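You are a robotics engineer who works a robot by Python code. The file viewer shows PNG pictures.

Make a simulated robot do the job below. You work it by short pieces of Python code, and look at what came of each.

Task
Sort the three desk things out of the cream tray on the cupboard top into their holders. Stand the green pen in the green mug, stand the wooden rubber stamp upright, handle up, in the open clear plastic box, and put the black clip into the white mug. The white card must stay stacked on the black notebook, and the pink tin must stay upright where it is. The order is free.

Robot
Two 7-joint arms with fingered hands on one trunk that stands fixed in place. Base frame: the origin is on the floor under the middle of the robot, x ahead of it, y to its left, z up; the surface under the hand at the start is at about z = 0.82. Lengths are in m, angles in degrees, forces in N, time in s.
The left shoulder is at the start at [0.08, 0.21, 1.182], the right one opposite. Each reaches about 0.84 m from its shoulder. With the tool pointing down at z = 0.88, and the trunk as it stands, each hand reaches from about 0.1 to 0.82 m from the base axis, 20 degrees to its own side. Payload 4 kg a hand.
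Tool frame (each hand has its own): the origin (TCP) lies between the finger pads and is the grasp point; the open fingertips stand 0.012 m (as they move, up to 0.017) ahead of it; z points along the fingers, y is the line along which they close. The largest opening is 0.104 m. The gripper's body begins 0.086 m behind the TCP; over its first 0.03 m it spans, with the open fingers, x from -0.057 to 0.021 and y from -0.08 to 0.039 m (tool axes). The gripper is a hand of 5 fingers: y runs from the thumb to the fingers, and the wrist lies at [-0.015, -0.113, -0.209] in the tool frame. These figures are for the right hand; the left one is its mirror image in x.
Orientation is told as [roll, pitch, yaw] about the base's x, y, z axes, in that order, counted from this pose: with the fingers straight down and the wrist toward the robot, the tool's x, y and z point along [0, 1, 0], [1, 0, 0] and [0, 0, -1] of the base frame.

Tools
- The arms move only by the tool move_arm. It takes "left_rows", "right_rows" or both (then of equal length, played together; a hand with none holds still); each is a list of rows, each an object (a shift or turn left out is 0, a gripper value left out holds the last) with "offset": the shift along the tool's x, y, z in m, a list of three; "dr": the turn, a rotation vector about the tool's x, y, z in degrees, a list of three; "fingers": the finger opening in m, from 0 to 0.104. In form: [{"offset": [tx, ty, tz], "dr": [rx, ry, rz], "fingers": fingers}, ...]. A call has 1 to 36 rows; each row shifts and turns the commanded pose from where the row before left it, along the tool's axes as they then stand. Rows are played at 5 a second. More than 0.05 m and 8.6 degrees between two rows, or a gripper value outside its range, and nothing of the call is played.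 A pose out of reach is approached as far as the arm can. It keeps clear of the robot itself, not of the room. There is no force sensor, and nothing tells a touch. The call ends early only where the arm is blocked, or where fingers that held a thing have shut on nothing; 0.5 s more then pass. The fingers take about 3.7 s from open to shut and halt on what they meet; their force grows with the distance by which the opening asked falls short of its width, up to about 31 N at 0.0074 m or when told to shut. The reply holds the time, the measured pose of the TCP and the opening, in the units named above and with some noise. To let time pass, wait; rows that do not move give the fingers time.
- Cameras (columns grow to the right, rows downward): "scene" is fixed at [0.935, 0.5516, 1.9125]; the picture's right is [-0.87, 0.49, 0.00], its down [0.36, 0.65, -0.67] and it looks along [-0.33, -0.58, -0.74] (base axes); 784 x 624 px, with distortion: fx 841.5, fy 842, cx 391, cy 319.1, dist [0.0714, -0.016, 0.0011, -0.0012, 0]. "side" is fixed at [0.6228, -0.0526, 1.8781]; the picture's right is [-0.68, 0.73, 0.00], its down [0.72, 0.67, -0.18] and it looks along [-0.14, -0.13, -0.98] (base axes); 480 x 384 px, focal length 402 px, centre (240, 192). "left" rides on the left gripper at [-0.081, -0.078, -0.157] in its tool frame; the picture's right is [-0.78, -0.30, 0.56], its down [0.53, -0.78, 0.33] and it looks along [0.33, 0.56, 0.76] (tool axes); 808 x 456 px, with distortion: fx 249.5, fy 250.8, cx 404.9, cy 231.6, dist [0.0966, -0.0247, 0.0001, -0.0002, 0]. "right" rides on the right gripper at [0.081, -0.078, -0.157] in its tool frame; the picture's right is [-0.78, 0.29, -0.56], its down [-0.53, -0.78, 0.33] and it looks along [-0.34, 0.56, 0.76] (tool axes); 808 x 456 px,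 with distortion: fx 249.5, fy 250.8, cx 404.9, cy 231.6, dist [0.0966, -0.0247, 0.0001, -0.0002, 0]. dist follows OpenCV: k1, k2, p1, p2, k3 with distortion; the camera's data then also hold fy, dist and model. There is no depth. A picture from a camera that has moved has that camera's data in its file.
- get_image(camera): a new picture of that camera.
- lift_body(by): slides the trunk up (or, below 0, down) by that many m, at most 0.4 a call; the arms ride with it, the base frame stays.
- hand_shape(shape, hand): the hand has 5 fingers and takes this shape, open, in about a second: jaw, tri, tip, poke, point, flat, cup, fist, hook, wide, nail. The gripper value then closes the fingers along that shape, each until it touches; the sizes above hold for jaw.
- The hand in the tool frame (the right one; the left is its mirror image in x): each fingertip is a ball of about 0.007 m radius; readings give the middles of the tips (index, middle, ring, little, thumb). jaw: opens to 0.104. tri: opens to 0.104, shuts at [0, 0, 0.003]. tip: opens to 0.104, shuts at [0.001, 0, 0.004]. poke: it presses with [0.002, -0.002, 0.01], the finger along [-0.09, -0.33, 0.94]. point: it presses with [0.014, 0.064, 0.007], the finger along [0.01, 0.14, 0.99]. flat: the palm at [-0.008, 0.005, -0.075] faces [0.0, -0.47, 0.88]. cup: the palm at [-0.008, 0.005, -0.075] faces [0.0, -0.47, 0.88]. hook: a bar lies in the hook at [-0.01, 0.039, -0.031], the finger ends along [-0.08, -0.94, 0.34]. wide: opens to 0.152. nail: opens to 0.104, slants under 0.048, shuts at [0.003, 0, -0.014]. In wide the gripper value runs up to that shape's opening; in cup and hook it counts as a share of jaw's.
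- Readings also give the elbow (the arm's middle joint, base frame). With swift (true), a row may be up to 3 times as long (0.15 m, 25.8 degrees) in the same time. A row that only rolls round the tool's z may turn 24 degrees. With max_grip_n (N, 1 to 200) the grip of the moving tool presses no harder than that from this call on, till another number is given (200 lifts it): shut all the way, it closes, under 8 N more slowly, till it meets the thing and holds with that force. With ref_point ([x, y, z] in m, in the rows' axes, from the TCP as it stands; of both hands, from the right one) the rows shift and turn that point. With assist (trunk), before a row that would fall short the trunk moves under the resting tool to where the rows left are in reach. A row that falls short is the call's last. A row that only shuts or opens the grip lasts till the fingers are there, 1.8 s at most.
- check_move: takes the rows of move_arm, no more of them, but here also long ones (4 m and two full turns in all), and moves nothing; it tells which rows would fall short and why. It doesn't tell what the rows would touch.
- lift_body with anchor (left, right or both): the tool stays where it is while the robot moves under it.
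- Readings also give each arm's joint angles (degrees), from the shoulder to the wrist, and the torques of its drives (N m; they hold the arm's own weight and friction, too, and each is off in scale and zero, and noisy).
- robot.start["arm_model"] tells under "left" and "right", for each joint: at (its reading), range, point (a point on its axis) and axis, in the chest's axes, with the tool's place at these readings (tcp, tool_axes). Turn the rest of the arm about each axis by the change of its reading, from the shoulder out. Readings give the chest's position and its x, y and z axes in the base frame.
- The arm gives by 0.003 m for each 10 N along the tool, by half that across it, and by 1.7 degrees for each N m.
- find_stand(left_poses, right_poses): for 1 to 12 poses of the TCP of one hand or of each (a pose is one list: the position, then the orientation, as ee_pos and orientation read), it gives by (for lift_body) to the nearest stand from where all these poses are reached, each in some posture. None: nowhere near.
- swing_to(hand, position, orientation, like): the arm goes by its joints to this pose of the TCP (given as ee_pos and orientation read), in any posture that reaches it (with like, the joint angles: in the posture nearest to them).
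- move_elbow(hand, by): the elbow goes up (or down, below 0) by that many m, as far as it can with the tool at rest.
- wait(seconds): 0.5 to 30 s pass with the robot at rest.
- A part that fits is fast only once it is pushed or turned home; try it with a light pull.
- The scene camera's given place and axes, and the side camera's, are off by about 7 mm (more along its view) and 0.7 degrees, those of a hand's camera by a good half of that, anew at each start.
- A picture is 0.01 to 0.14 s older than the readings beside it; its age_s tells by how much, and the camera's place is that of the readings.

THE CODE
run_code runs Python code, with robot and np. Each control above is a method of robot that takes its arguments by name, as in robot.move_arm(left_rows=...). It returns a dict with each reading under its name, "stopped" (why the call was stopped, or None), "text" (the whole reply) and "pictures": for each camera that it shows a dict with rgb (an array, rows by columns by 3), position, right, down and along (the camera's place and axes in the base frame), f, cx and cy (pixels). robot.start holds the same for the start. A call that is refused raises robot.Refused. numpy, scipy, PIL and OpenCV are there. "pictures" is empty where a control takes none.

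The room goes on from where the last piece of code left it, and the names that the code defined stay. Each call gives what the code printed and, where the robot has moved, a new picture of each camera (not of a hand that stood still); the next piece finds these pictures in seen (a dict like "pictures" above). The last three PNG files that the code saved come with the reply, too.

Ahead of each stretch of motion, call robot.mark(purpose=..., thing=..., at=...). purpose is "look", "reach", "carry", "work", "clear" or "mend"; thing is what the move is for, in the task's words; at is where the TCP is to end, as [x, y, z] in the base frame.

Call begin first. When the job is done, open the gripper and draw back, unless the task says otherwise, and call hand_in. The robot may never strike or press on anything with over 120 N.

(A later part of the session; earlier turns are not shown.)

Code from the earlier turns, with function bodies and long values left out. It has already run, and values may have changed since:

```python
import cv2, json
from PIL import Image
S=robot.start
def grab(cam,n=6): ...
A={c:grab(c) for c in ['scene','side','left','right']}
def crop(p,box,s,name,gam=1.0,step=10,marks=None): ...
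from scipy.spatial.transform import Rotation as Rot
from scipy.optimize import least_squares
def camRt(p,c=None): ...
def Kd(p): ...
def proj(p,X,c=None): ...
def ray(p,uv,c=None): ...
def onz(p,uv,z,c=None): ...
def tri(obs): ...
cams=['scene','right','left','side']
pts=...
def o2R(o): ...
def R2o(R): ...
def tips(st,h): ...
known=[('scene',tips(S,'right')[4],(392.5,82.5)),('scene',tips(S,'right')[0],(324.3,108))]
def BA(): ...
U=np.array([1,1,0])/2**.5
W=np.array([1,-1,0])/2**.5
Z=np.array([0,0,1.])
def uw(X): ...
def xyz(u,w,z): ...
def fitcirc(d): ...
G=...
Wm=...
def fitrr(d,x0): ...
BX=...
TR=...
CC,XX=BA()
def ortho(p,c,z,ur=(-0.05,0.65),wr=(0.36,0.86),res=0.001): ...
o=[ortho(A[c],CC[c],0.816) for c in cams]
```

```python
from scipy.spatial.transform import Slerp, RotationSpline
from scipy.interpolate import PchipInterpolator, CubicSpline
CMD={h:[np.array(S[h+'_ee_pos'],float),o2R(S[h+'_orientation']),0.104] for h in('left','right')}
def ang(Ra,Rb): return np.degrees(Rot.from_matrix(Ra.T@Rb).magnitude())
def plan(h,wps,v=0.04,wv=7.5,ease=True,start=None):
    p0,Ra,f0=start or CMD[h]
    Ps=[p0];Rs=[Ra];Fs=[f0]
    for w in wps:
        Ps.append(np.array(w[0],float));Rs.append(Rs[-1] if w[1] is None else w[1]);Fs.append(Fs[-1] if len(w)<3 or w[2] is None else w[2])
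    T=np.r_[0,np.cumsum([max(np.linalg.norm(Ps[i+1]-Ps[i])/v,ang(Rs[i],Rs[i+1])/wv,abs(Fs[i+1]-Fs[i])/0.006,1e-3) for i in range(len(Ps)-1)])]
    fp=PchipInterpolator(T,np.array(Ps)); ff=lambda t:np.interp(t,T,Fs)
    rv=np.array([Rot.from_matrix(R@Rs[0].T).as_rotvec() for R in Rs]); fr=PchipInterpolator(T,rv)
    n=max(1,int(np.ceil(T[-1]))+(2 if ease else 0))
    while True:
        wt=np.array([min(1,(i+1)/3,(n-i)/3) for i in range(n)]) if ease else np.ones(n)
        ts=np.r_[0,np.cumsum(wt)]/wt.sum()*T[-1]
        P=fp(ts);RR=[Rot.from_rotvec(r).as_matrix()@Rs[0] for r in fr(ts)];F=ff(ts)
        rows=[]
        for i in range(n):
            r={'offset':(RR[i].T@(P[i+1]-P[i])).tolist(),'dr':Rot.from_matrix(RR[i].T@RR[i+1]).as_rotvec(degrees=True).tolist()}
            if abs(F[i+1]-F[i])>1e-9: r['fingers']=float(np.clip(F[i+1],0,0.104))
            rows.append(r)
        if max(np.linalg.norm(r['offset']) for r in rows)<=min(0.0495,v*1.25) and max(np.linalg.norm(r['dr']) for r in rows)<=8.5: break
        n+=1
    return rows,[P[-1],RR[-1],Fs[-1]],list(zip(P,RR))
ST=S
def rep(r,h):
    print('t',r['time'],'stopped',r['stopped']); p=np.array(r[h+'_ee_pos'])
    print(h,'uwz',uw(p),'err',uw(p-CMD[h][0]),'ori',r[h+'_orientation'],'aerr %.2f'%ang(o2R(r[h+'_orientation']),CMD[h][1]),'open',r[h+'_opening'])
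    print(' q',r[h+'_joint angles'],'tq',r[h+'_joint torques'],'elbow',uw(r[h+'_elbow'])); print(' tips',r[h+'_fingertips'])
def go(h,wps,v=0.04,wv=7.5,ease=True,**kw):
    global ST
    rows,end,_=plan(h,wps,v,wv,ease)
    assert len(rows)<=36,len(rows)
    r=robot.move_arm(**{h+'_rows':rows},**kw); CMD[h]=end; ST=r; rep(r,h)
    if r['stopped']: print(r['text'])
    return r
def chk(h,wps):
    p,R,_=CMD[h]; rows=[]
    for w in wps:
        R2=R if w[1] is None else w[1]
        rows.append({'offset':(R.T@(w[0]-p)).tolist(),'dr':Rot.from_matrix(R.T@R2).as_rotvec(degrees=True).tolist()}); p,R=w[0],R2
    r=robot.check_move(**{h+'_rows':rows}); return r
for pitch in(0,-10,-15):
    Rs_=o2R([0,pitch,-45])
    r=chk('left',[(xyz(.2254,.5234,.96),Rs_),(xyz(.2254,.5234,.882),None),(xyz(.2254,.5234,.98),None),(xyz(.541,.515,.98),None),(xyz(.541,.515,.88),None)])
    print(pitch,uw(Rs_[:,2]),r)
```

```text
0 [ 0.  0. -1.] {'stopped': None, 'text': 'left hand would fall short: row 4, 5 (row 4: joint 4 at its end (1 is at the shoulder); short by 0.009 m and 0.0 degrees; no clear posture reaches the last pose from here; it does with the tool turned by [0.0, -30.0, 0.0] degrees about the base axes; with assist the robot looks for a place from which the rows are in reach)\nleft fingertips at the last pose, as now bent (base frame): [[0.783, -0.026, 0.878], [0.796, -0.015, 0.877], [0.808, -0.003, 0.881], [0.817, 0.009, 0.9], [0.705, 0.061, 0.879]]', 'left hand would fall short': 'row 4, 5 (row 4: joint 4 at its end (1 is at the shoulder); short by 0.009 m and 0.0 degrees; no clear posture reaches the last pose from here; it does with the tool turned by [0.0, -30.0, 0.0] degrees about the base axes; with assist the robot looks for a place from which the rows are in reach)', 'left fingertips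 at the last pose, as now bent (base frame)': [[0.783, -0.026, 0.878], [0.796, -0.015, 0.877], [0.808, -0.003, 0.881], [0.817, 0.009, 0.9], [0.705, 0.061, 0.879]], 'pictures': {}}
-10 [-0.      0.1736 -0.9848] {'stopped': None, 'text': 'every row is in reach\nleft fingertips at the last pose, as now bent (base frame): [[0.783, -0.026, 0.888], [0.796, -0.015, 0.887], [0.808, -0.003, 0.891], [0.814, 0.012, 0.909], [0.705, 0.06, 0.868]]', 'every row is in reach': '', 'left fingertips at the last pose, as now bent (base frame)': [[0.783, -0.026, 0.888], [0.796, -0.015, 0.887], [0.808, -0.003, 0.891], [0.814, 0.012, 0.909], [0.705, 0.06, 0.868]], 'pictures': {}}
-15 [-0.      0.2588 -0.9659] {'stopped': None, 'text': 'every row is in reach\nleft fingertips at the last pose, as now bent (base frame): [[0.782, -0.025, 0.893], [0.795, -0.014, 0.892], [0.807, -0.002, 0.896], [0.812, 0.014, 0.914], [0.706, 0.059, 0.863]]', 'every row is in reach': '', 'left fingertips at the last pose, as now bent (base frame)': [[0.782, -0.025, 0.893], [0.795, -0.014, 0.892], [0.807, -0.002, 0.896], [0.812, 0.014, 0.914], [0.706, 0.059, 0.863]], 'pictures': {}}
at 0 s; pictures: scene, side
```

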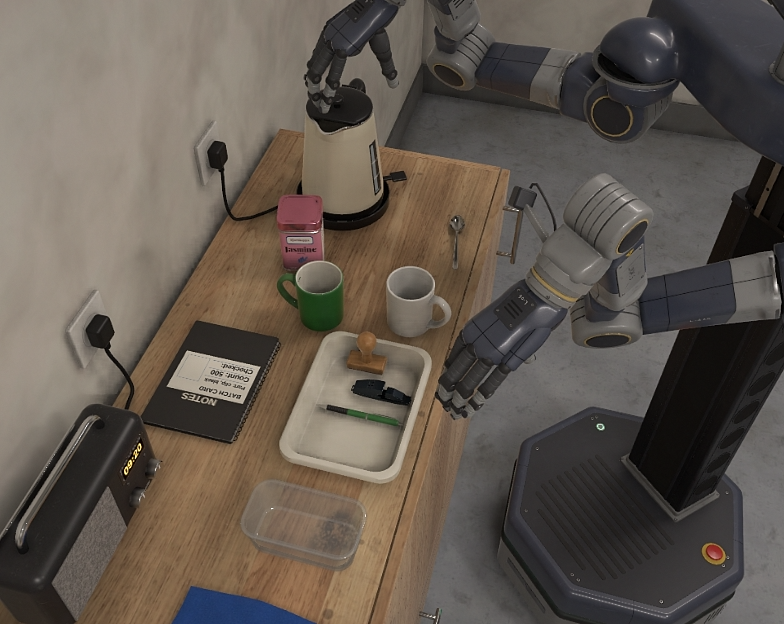

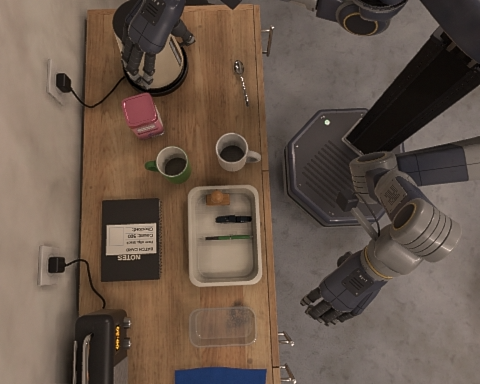

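```python
RS=o2R([0,-12,-45])
tgt=xyz(.224,.515,.955)
robot.mark(purpose='reach',thing='wooden rubber stamp',at=xyz(.224,.5234,.882).tolist())
r=robot.hand_shape(shape='tri',hand='left'); print(r['left_fingertips'])
r=go('left',[(xyz(.27,.47,1.04),o2R([0,-9,-36]),0.075),(tgt,RS,0.056)])
L1=grab('left'); SC1=grab('scene'); SD1=grab('side'); ST1=r
```

```text
[[-0.0078, 0.0577, 0.0028], [0.009, 0.0591, 0.0042], [0.0251, -0.008, -0.0501], [0.0362, -0.0095, -0.0554], [0.0, -0.0593, 0.0023]]
t 4.5 stopped None
left uwz [0.224  0.5148 0.9574] err [ 0.     -0.0002  0.0024] ori [-0.2, -12.0, -44.9] aerr 0.20 open 0.0601
 q [-64.5, 54.5, 41.8, 74.9, -16.4, -70.8, -24.7] tq [-0.68, 17.14, -2.72, 7.34, 0.42, 0.81, 0.07] elbow [0.1121 0.1266 0.9967]
 tips [[-0.0083, 0.0396, 0.0039], [0.0086, 0.0344, 0.0037], [0.0251, -0.0072, -0.055], [0.0371, -0.0078, -0.0619], [0.0005, -0.036, 0.0035]]
at 5 s; pictures: scene, left, side
```

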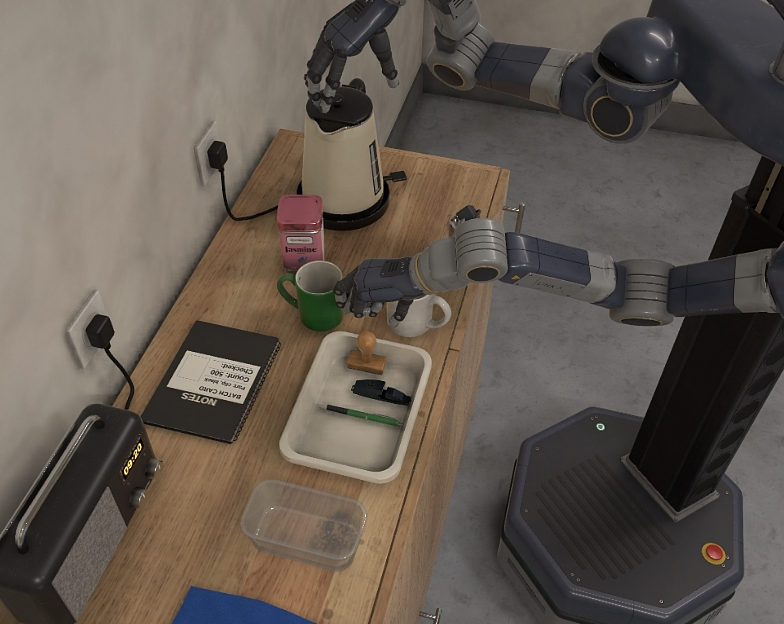

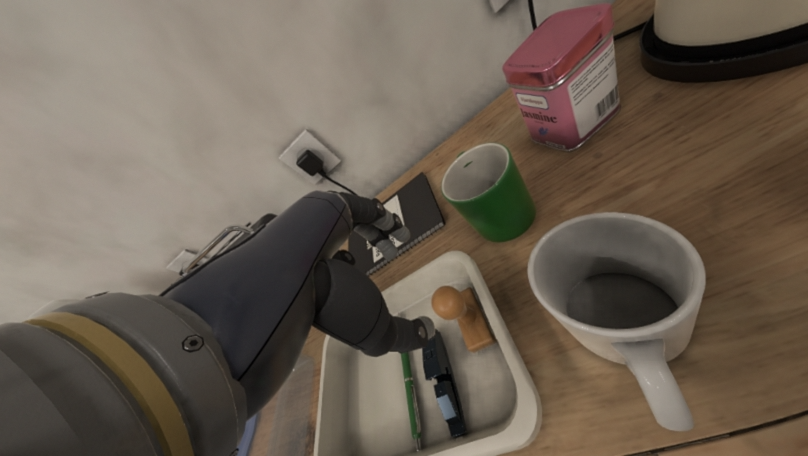

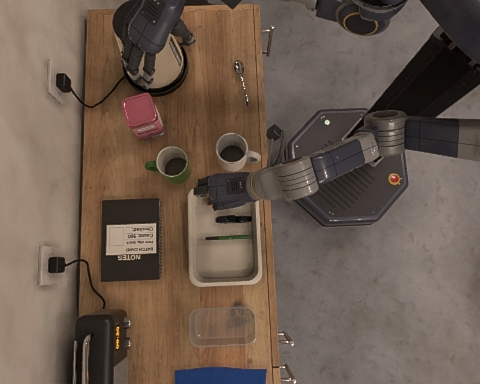

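```python
mk=proj(L1,np.array(list(XX.values())),CC['left'])
print(dict(zip(XX,mk.round(1))))
crop(L1,(380,260,550,456),7,'a.png',0.7,marks=mk)
crop(L1,(350,120,600,290),6,'b.png',0.7,marks=mk)
print(ST['text']); print(L1['position'], np.array(ST['left_ee_pos'])+o2R(ST['left_orientation'])@[-.081,-.078,-.157])
print(robot.get_image(camera='left').keys())
```

```text
{'c1': array([375.7, 261.6]), 'c2': array([410.7, 238.1]), 'c3': array([398.7, 192.4]), 'c4': array([370.2, 214. ]), 'p1': array([403.5, 324. ]), 'p2': array([407.9, 349.6]), 'p3': array([412.9, 379. ]), 'p4': array([422.8, 438.2]), 'knob': array([454.1, 301.6]), 'stain': array([467.2, 472. ]), 'knot': array([603.3, 154.2]), 'n3': array([424.3, 169. ]), 'n4': array([348.8, 227.4]), 'stain2': array([299. , 487.2]), 'spoonend': array([884.6, 269.6]), 'blot': array([309.1, 430.2]), 'stain3': array([247.9, 492.8])}
time: 4.5
left_ee_pos: [0.5224, -0.2056, 0.9574]
left_orientation: [-0.2, -12.0, -44.9]
left_opening: 0.0601
left_shape: tri
left_fingertips: [[-0.0083, 0.0396, 0.0039], [0.0086, 0.0344, 0.0037], [0.0251, -0.0072, -0.055], [0.0371, -0.0078, -0.0619], [0.0005, -0.036, 0.0035]]
left_joint angles: [-64.5, 54.5, 41.8, 74.9, -16.4, -70.8, -24.7]
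left_joint torques: [-0.68, 17.14, -2.72, 7.34, 0.42, 0.81, 0.07]
left_elbow: [0.1688, -0.0103, 0.9967]
right_ee_pos: [0.4348, -0.4019, 1.1965]
right_orientation: [0.1, 0.2, 0.2]
right_opening: 0.1039
right_shape: jaw
right_fingertips: [[0.0059, 0.0585, 0.003], [-0.0111, 0.0585, 0.0034], [-0.028, 0.059, -0.0003], [-0.0432, 0.0569, -0.0194], [-0.0003, -0.0588, 0.0021]]
right_joint angles: [66.2, 86.5, -29.4, 92.1, 72.3, -114.9, 11.6]
right_joint torques: [0.29, 8.7, 5.72, 1.34, -0.03, 0.98, -0.01]
right_elbow: [0.19, -0.4861, 1.1476]
left joints allow a turn about the tool's z of: [90.0, -110.0]
trunk travel left (down, up): [-0.557, 0.283]
chest position: [0.0025, -0.0025, 1.1814]
chest axes: [[1.0, 0.0, -0.0023], [0.0, 1.0, 0.002], [0.0023, -0.002, 1.0]]
[ 0.3894 -0.185   1.0956] [ 0.3884 -0.1856  1.095 ]
dict_keys(['stopped', 'text', 'taken', 'pictures'])
at 5 s; pictures: a.png, b.png
```

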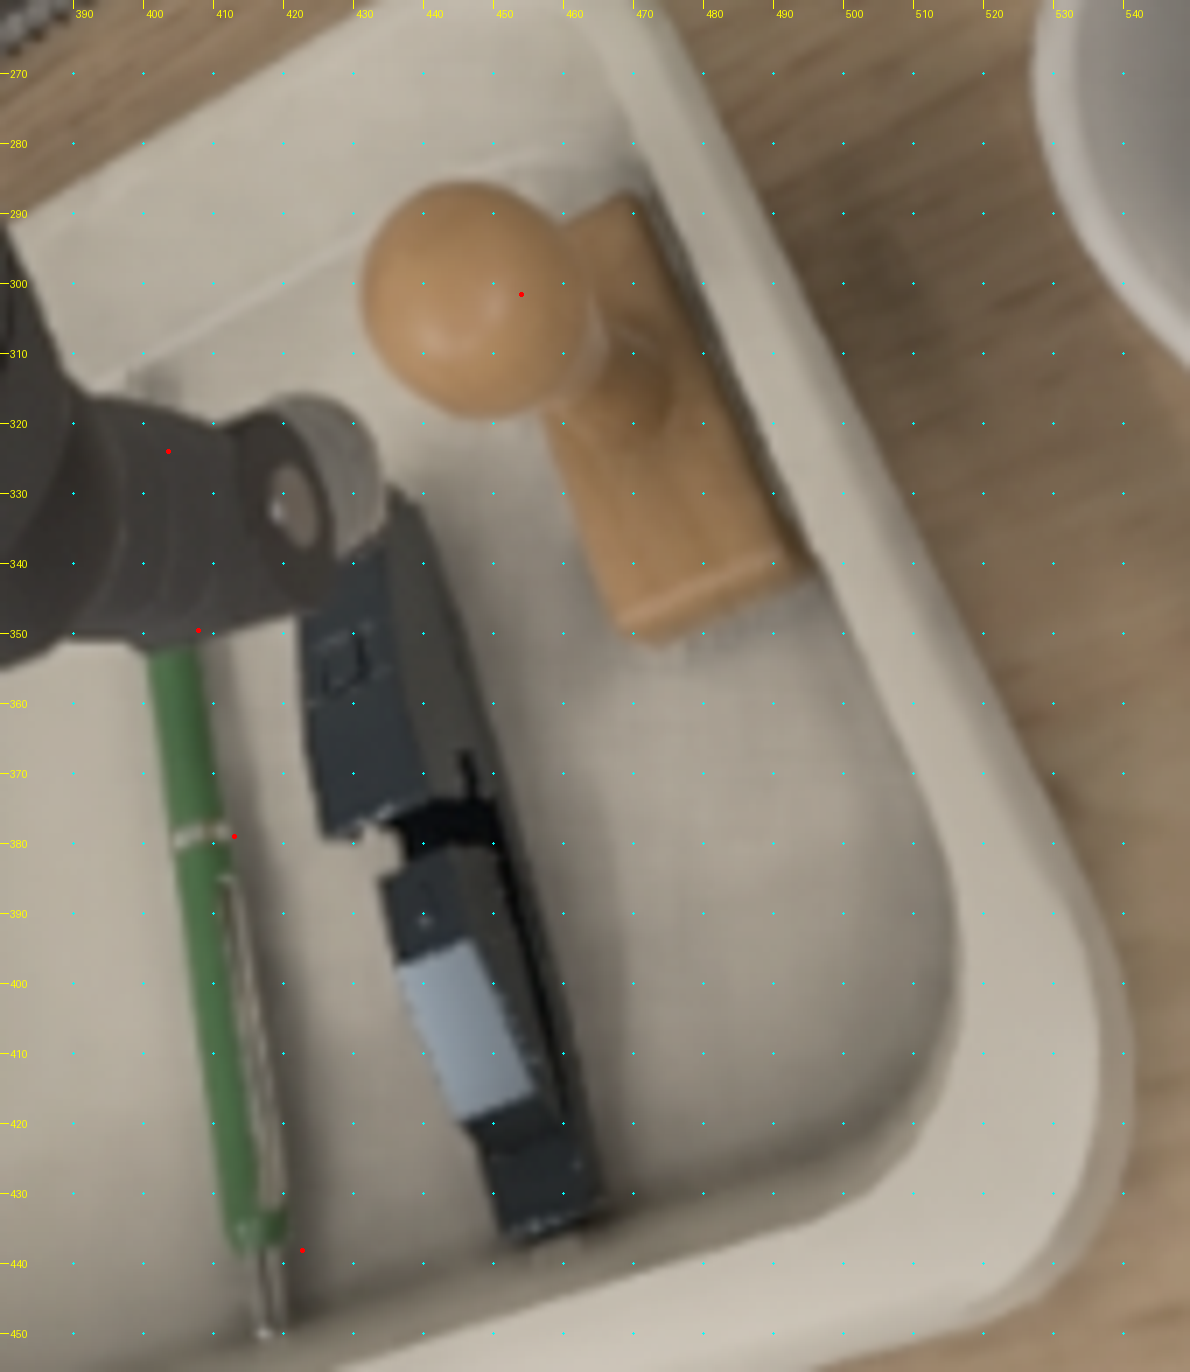

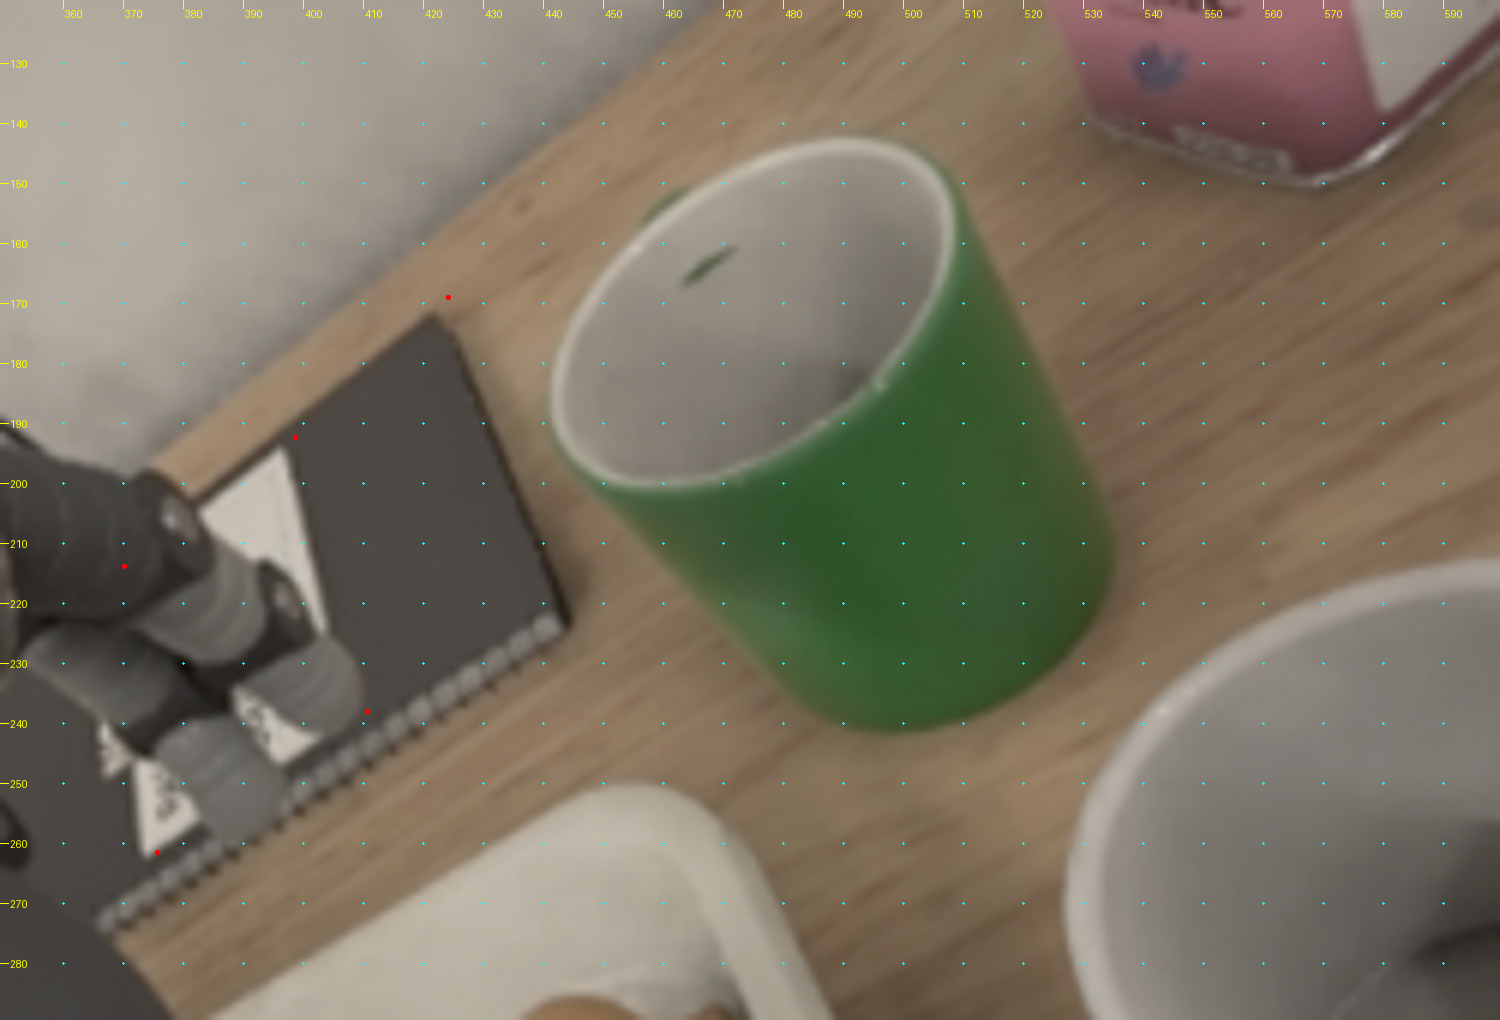

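```python
VW={c:(A[c],c) for c in cams}; VW['L1']=(L1,'left')
OB={k:{c:uv for c,uv in zip(cams,v) if uv} for k,v in pts.items()}
def add(view,d):
    for k,uv in d.items(): OB.setdefault(k,{})[view]=uv
add('L1',{'c1':(373.6,262.3),'c3':(396.6,193.8),'n3':(421.8,171.2),'p3':(407.5,379.2),'p4':(416,437.5),'knob':(447.6,302.2),'speck':(467.5,163.8),'knot':(597,154.8)})
add('scene',{'speck':(299,278.5)});add('right',{'speck':(325,240)})
groups=[(['c1','c2','c3','c4'],.0003),(['stain','stain2','knot','blot','stain3'],.0003),(['n3','n4'],.0005)]
def BA2(show=True):
    global CC,XX,VC
    names=[k for k in OB if len(OB[k])>1]; vs=list(VW); ix={k:j for j,k in enumerate(names)}
    X0=np.array([tri([(VW[v][0],uv,None) for v,uv in OB[k].items()]) for k in names])
    n0=24+6*len(vs)
    vi={v:([ix[k] for k in names if v in OB[k]],np.array([OB[k][v] for k in names if v in OB[k]])) for v in vs}
    def res(x):
        C=x[:24].reshape(4,6); D=x[24:n0].reshape(-1,6); X=x[n0:].reshape(-1,3); r=[]
        for i,c in enumerate(cams):
            s=1 if c in('scene','side') else 0.6
            r+=list(C[i,:3]/(np.array([.004,.004,.007])*s))+list(C[i,3:]/(np.radians(.45)*s))
        for j,v in enumerate(vs):
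            r+=list(D[j,:3]/.0004)+list(D[j,3:]/np.radians(.06))
            p,c=VW[v]
            if len(vi[v][0]): r+=list(((proj(p,X[vi[v][0]],C[cams.index(c)]+D[j])-vi[v][1])/0.4).ravel())
        for v,Y,uv in known: r+=list((proj(VW[v][0],Y,C[cams.index(VW[v][1])]+D[vs.index(v)])[0]-uv)/1.0)
        for grp,sg in groups:
            z=np.array([X[ix[k],2] for k in grp]); r+=list((z-z.mean())/sg)
        return np.array(r)
    s=least_squares(res,np.r_[np.zeros(n0),X0.ravel()],x_scale=0.001)
    s=least_squares(res,s.x,loss='soft_l1',f_scale=2,x_scale=0.001)
    C=s.x[:24].reshape(4,6);D=s.x[24:n0].reshape(-1,6); X=s.x[n0:].reshape(-1,3)
    cov=np.linalg.inv(s.jac.T@s.jac); print('cost',s.cost,'sd p3',np.sqrt(np.diag(cov))[n0+3*ix['p3']:n0+3+3*ix['p3']])
    CC={c:C[i] for i,c in enumerate(cams)};XX=dict(zip(names,X));VC={v:CC[VW[v][1]]+D[j] for j,v in enumerate(vs)}
    for c in cams: print(c,CC[c][:3],np.degrees(CC[c][3:]))
    if show:
        for k in names: print(k,uw(XX[k]),{v:tuple(np.round(proj(VW[v][0],XX[k],VC[v])[0]-uv,1).tolist()) for v,uv in OB[k].items()})
BA2()
def ballmarks(p,c,Xs,r=0.007):
    o=[]
    for X in np.atleast_2d(Xs):
        _,t=camRt(p,c); d=(X-t)/np.linalg.norm(X-t); a=np.cross(d,[0.3,0.2,1]);a/=np.linalg.norm(a);b=np.cross(d,a)
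        o+=[X+r*(np.cos(t_)*a+np.sin(t_)*b) for t_ in np.linspace(0,2*np.pi,20,endpoint=False)]
    return proj(p,np.array(o),c)
crop(L1,(340,190,490,360),7,'a.png',0.7,marks=np.vstack([ballmarks(L1,VC['L1'],tips(ST1,'left')[[0,1,4]]),ballmarks(L1,VC['L1'],XX['knob'],.015)]))
crop(L1,(520,130,808,456),4,'b.png',0.7,marks=proj(L1,np.array(list(XX.values())),VC['L1']))
```

```text
cost 35.88280286648019 sd p3 [0.0015 0.0017 0.0025]
scene [ 0.0032 -0.0004  0.0119] [-0.4221  0.6686 -0.1063]
right [ 0.0017 -0.0025  0.0052] [-0.1527  0.0459  0.1925]
left [ 0.0018 -0.0024 -0.0065] [ 0.3685 -0.5539 -0.2415]
side [-0.0005 -0.0014  0.004 ] [-0.2314  0.3355 -0.0715]
c1 [0.359  0.6846 0.8348] {'scene': (0.1, 0.1), 'right': (0.4, 0.8), 'left': (-0.1, 0.1), 'side': (-0.1, -0.1), 'L1': (-0.4, 0.1)}
c2 [0.2819 0.6852 0.8347] {'scene': (0.2, 0.1), 'right': (0.2, -0.4), 'left': (0.2, -0.0), 'side': (0.1, 0.3)}
c3 [0.2825 0.8138 0.8346] {'scene': (-0.3, 0.1), 'right': (-0.9, -0.4), 'left': (0.4, -0.2), 'side': (0.4, 0.2), 'L1': (-0.0, -0.1)}
c4 [0.36   0.8137 0.8348] {'scene': (-0.3, 0.1), 'right': (-0.6, 0.4), 'left': (-0.1, -0.1), 'side': (0.1, -0.2)}
p1 [0.3265 0.5592 0.8308] {'scene': (0.1, -0.0), 'right': (0.1, 0.0), 'left': (-0.1, -0.0), 'side': (-0.0, -0.1)}
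p2 [0.3264 0.5266 0.8309] {'scene': (-0.1, -0.0), 'right': (0.1, -0.2), 'left': (0.0, 0.2), 'side': (-0.1, -0.1)}
p3 [0.3266 0.495  0.8305] {'scene': (0.1, -0.1), 'right': (0.1, -0.3), 'left': (-0.1, 0.2), 'side': (-0.2, -0.0), 'L1': (0.1, -0.1)}
p4 [0.3263 0.4448 0.8309] {'scene': (-0.2, -0.0), 'right': (-0.1, -0.1), 'left': (-0.0, -0.2), 'side': (-0.2, -0.2), 'L1': (0.2, 0.1)}
knob [0.2268 0.5233 0.8869] {'scene': (0.3, 0.4), 'right': (0.0, -0.0), 'left': (0.0, -0.2), 'side': (0.1, -0.3), 'L1': (0.0, -0.0)}
stain [0.2927 0.4156 0.822 ] {'scene': (0.3, -0.3), 'left': (-0.2, 0.1), 'side': (-1.0, 0.1)}
knot [0.0232 0.64   0.8221] {'right': (0.3, 0.2), 'side': (0.0, 0.2), 'L1': (0.0, 0.2)}
n3 [0.2169 0.8267 0.8329] {'scene': (0.3, -0.1), 'right': (0.5, 0.5), 'left': (-0.6, 0.0), 'side': (0.1, -0.1), 'L1': (0.0, -0.5)}
n4 [0.4255 0.8255 0.8329] {'right': (-0.1, -0.1), 'left': (0.1, 0.1), 'side': (-0.1, 0.0)}
stain2 [0.5234 0.4432 0.822 ] {'scene': (-0.2, -0.3), 'left': (-0.4, 0.3)}
spoonend [-0.0323  0.4344  0.8232] {'scene': (-0.1, 0.0), 'side': (0.2, -0.1)}
blot [0.5147 0.4946 0.822 ] {'scene': (-0.0, 0.0), 'side': (0.0, -0.0)}
stain3 [0.6306 0.4569 0.8221] {'left': (0.7, -0.1), 'side': (0.4, 0.5)}
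speck [0.1404 0.6655 0.9022] {'L1': (0.1, -0.1), 'scene': (-0.2, -0.0), 'right': (-0.2, -0.2)}
at 5 s; pictures: a.png, b.png
```

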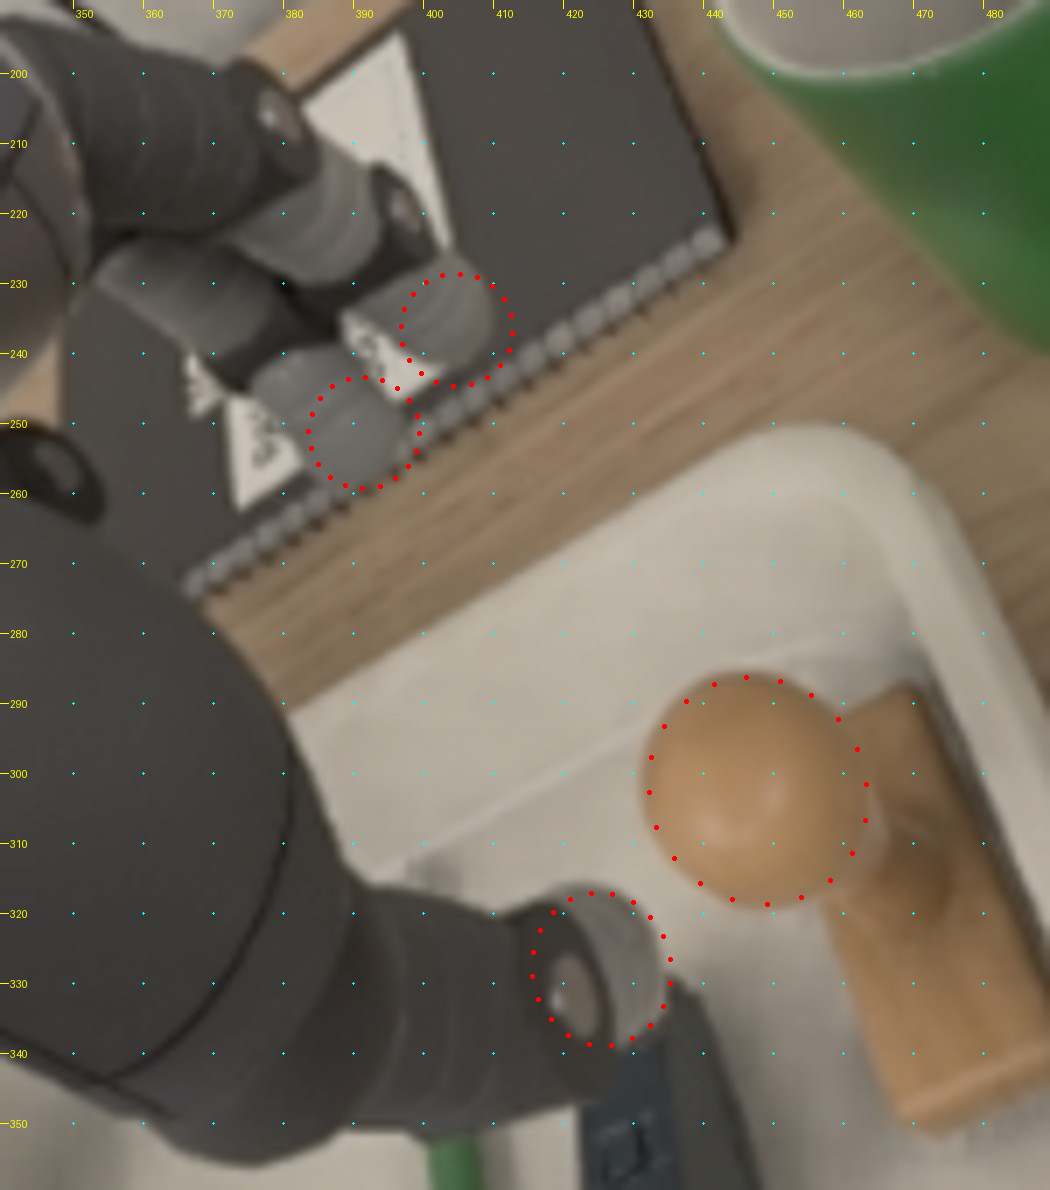

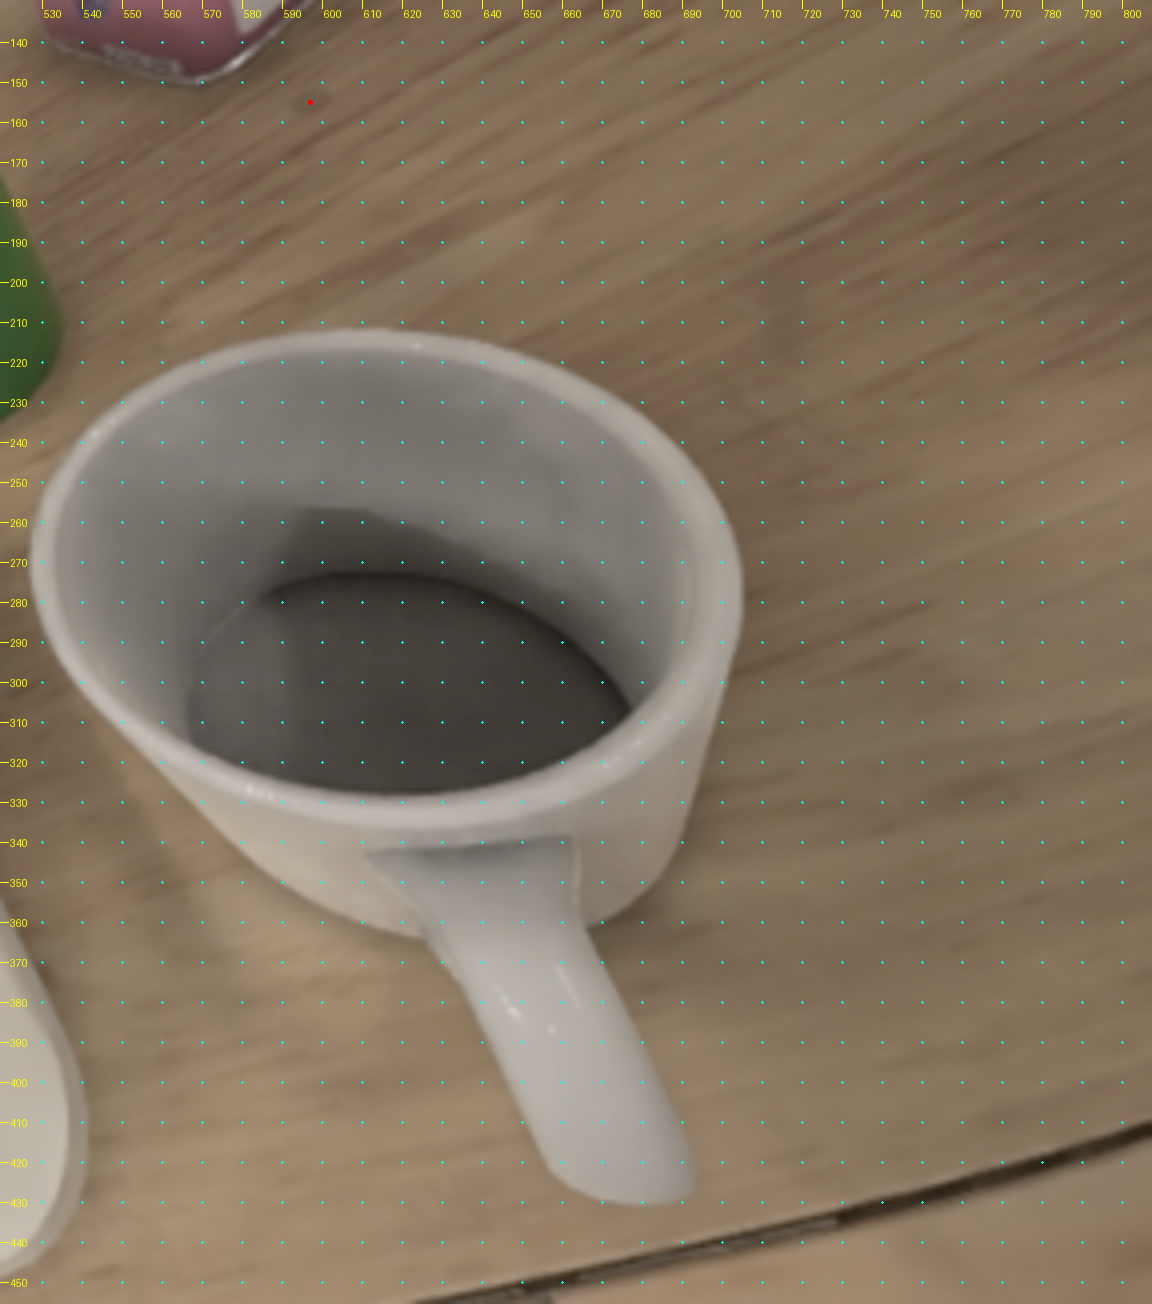

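```python
tp=tips(ST1,'left'); known+=[('L1',tp[4],(423.5,327)),('L1',tp[1],(389.5,251.5)),('L1',tp[0],(402,234.5))]
BA2(False); print(uw(XX['knob']),uw(XX['stain']),uw(XX['p3']))
def sync(h): CMD[h][0]=np.array(ST[h+'_ee_pos'],float)
sync('left')
g=XX['knob']-0.002*RS[:,2]
robot.mark(purpose='reach',thing='wooden rubber stamp',at=g.tolist())
r=go('left',[(g,RS,0.048)],v=0.02)
L2=grab('left',3); ST2=r
crop(L2,(340,190,520,380),6,'a.png',0.7,marks=np.vstack([ballmarks(L2,CC['left'],tips(ST,'left')[[0,1,4]]),ballmarks(L2,CC['left'],XX['knob'],.0155)]))
```

```text
cost 38.293375720690676 sd p3 [0.0013 0.0007 0.0017]
scene [ 0.0027 -0.0007  0.0112] [-0.4622  0.6978 -0.1229]
right [ 0.0013 -0.0018  0.0059] [-0.2096  0.0523  0.1727]
left [ 0.0032 -0.0016 -0.0056] [ 0.3907 -0.5463 -0.2433]
side [-0.0005 -0.0015  0.0046] [-0.2193  0.3344 -0.0637]
[0.2262 0.5233 0.8849] [0.2921 0.4155 0.8198] [0.326  0.495  0.8284]
t 6.2 stopped None
left uwz [0.2263 0.5213 0.8858] err [ 0.0001 -0.0015 -0.001 ] ori [-0.2, -11.9, -44.9] aerr 0.23 open 0.048
 q [-64.5, 48.5, 44.5, 69.1, -12.8, -60.2, -26.0] tq [-0.76, 16.25, -2.67, 8.42, 0.57, 0.96, 0.01] elbow [0.119  0.105  0.9735]
 tips [[-0.0089, 0.031, 0.0035], [0.0094, 0.0316, 0.004], [0.0251, -0.0072, -0.055], [0.0375, -0.0083, -0.0607], [-0.0005, -0.0308, 0.0023]]
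at 6 s; pictures: scene, left, side, a.png
```

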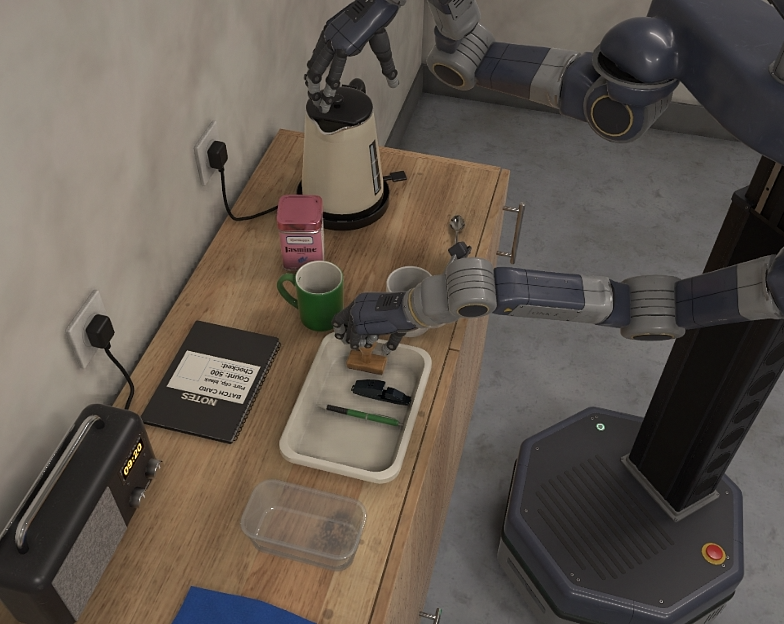

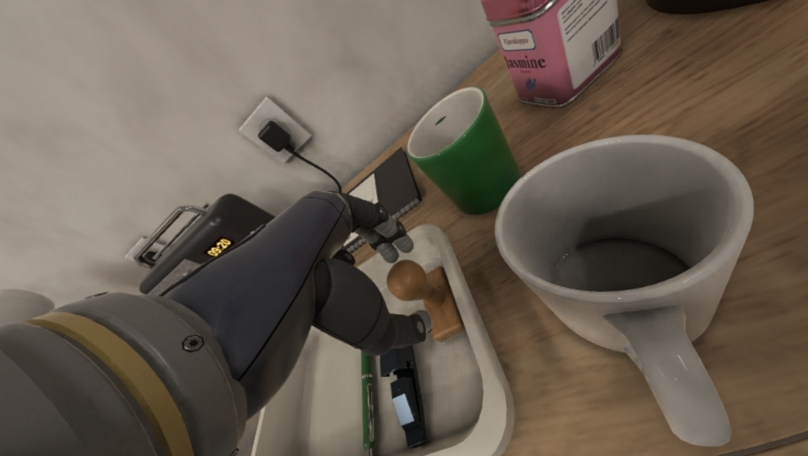

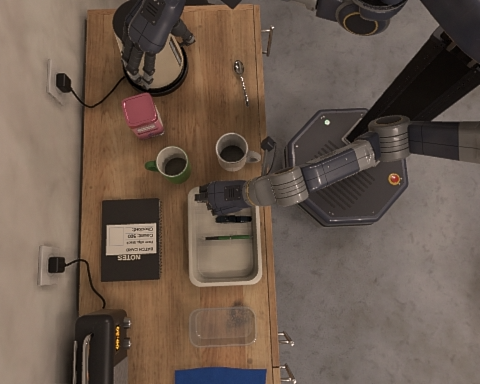

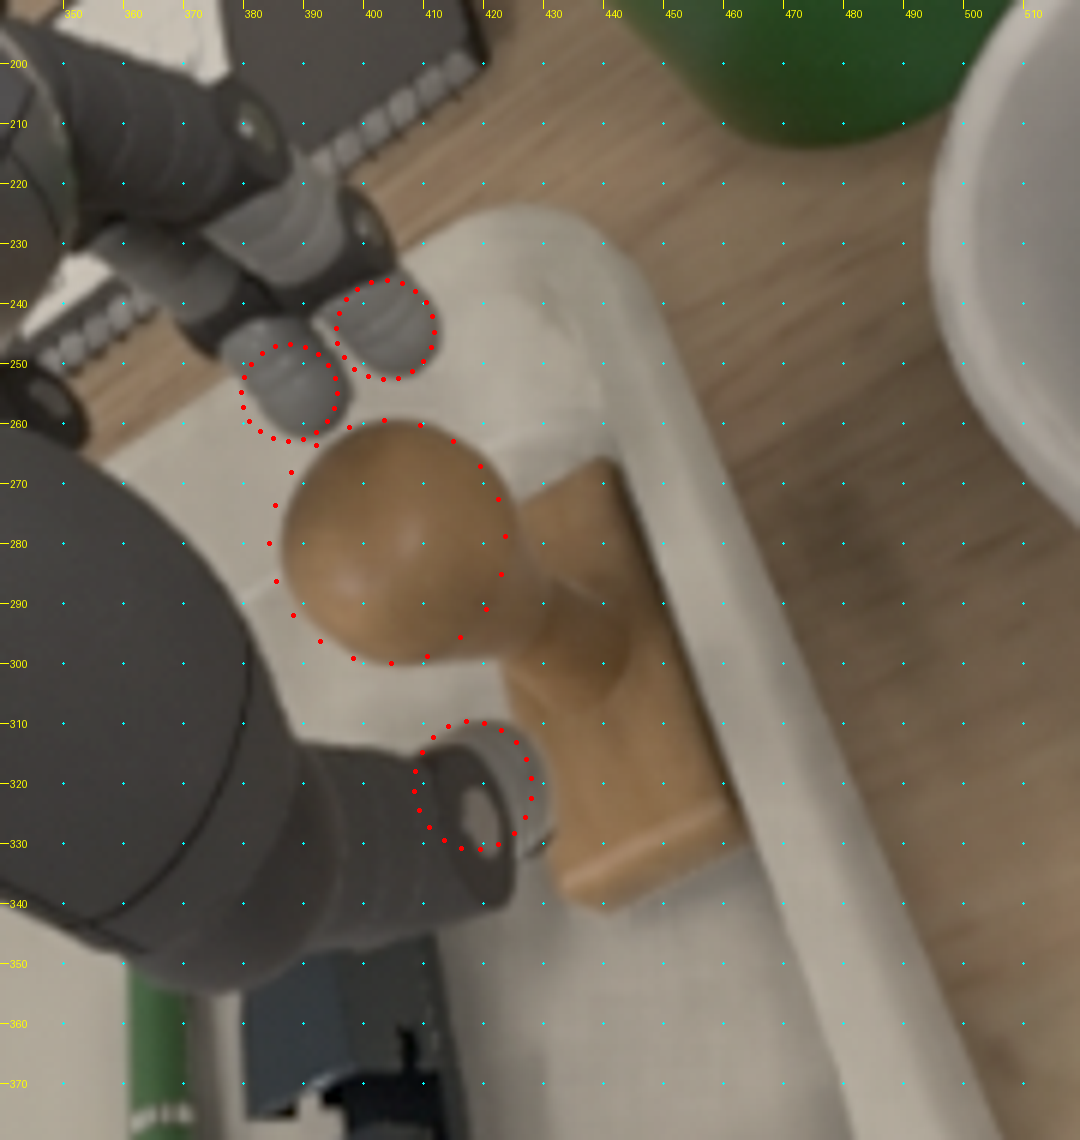

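```python
def grip(h,f,n=1,**kw):
    global ST
    r=robot.move_arm(**{h+'_rows':[{'fingers':f}]+[{}]*(n-1)},**kw); CMD[h][2]=f; ST=r; rep(r,h); return r
BXd={'scene':[(310,488),(340,495.7),(361,505),(362,527),(357,543),(350,554.5),(320,554),(280,543.5),(244,531),(246,505),(258,484.5)],'side':[(210,308.3),(235,307.5),(252.3,310.3),(255,325),(253,341.5),(235,344.4),(210,345.8),(192,343),(189.3,328),(192,311.7)]}
print(fitrr(BXd,[.56,.5,.87,.045,.08,.02,0]))
r=grip('left',0.0,max_grip_n=12)
L3=grab('left',2); zgrip=r['left_ee_pos'][2]
if 0.02<r['left_opening']<0.036:
    robot.mark(purpose='carry',thing='wooden rubber stamp',at=xyz(.54,.518,.886).tolist())
    r=go('left',[(xyz(.230,.523,.925),None),(xyz(.27,.522,.98),None)],v=0.02)
    L4=grab('left',3)
    crop(L3,(340,190,520,380),5,'a.png',0.7);crop(L4,(340,190,520,380),5,'b.png',0.7)
```

```text
(array([0.5397, 0.5193, 0.8795, 0.043 , 0.0792, 0.0243, 0.0021]), np.float64(0.0019248068731369632))
t 8.0 stopped None
left uwz [0.2274 0.5221 0.8855] err [ 0.0012 -0.0007 -0.0013] ori [-0.2, -12.0, -44.9] aerr 0.20 open 0.0237
 q [-64.5, 48.6, 44.5, 69.0, -12.8, -60.1, -25.9] tq [-0.05, 16.08, -2.65, 8.06, 0.49, 0.9, 0.04] elbow [0.119  0.105  0.9735]
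 tips [[-0.0082, 0.0164, 0.0036], [0.0089, 0.0176, 0.0049], [0.0253, -0.0072, -0.0602], [0.0353, -0.0084, -0.0657], [-0.0004, -0.0202, 0.0026]]
t 10.1 stopped None
left uwz [0.27   0.5224 0.9784] err [-0.      0.0004 -0.0016] ori [-0.2, -11.9, -45.0] aerr 0.22 open 0.0233
 q [-57.5, 58.6, 40.9, 71.5, -14.3, -73.5, -29.0] tq [-0.53, 17.72, -2.3, 7.07, 0.57, 0.95, 0.05] elbow [0.1371 0.1452 1.0124]
 tips [[-0.0082, 0.0164, 0.0036], [0.0089, 0.0176, 0.0049], [0.0252, -0.0048, -0.0644], [0.0374, -0.005, -0.0715], [-0.0004, -0.0202, 0.0026]]
at 10 s; pictures: scene, left, side, a.png, b.png
```

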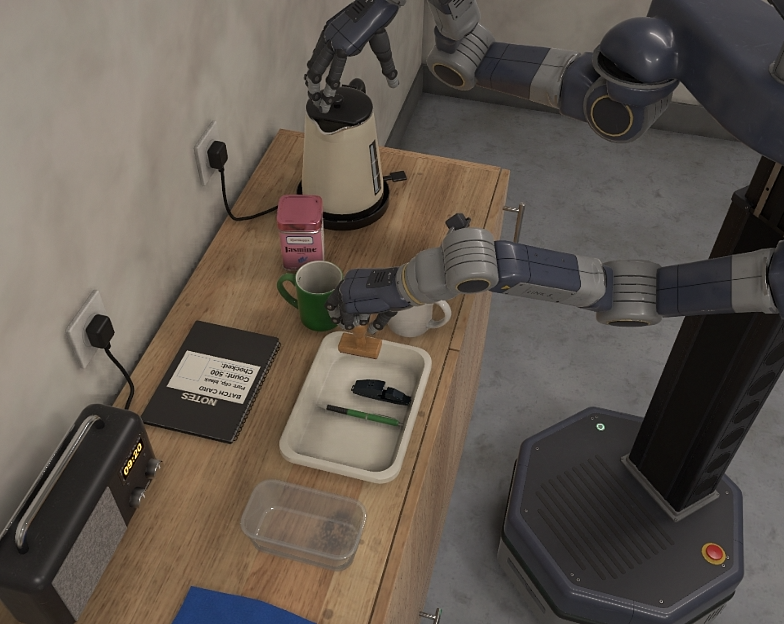

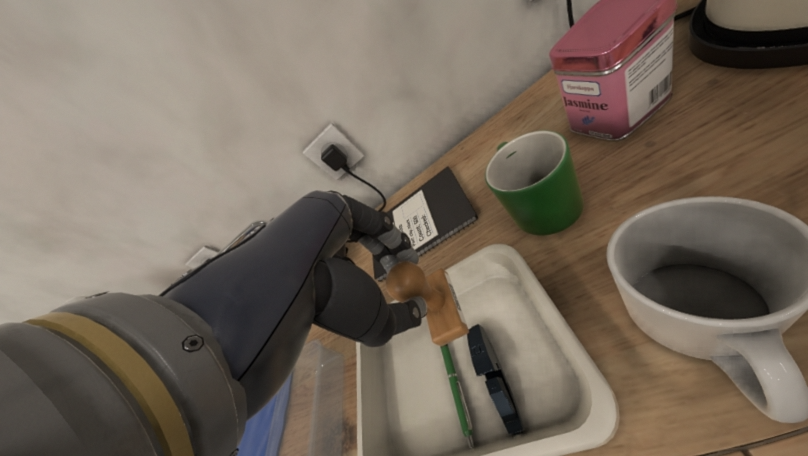

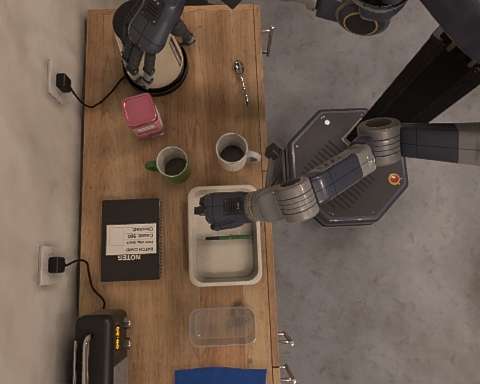

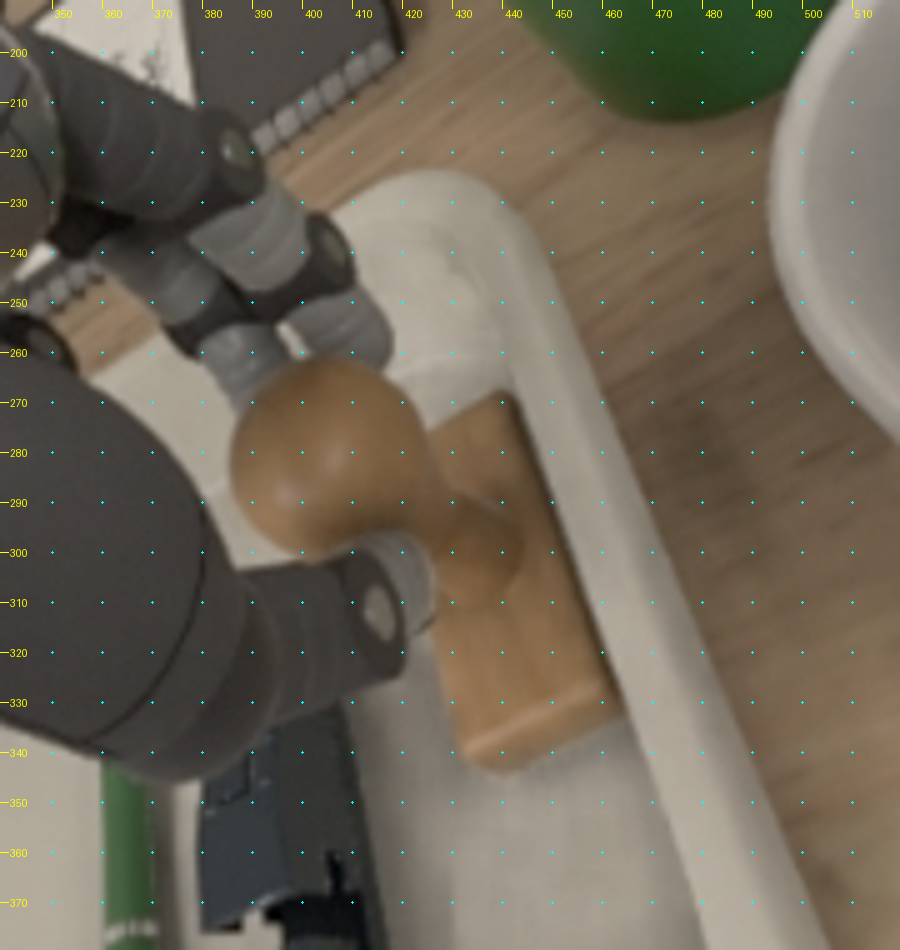

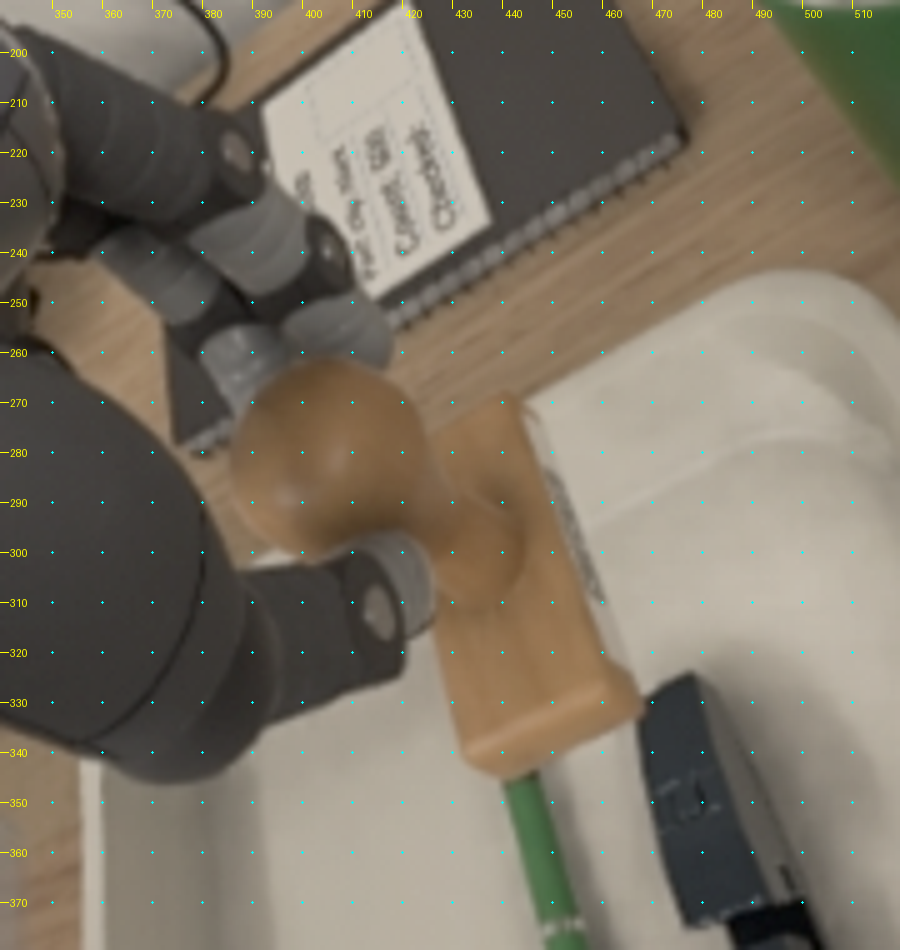

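```python
print(fitrr({'scene':[(280,507),(310,514),(340,522),(353,527),(262.5,517),(257,532)],'side':[(195.3,322),(196.5,333),(215,338),(240,336.7),(250,331),(251,320),(198,312)]},[.54,.52,.825,.04,.07,.02,0]))
robot.mark(purpose='carry',thing='wooden rubber stamp',at=xyz(.54,.516,.886).tolist())
r=go('left',[(xyz(.50,.517,.982),None),(xyz(.5395,.516,.955),None),(xyz(.54,.516,.897),None)],v=0.028)
L5=grab('left',3); SC5=grab('scene',3)
crop(L5,(330,180,560,456),4,'a.png',0.7); crop(SC5,(220,440,420,590),6,'b.png',0.7)
```

```text
(array([ 0.539 ,  0.5194,  0.8195,  0.036 ,  0.0698,  0.0242, -0.007 ]), np.float64(0.0007674793872805147))
t 13.6 stopped None
left uwz [0.5403 0.5156 0.8955] err [ 0.0003 -0.0004 -0.0015] ori [-0.2, -11.9, -44.9] aerr 0.23 open 0.0233
 q [-15.6, 71.4, 45.1, 23.5, -1.9, -57.1, -58.6] tq [-0.41, 22.08, -1.19, 7.64, 0.73, 0.45, 0.03] elbow [0.3277 0.1586 1.0713]
 tips [[-0.0082, 0.0164, 0.0036], [0.0089, 0.0176, 0.0049], [0.0252, -0.0048, -0.0644], [0.0374, -0.005, -0.0715], [-0.0004, -0.0202, 0.0026]]
at 14 s; pictures: scene, left, side, a.png, b.png
```

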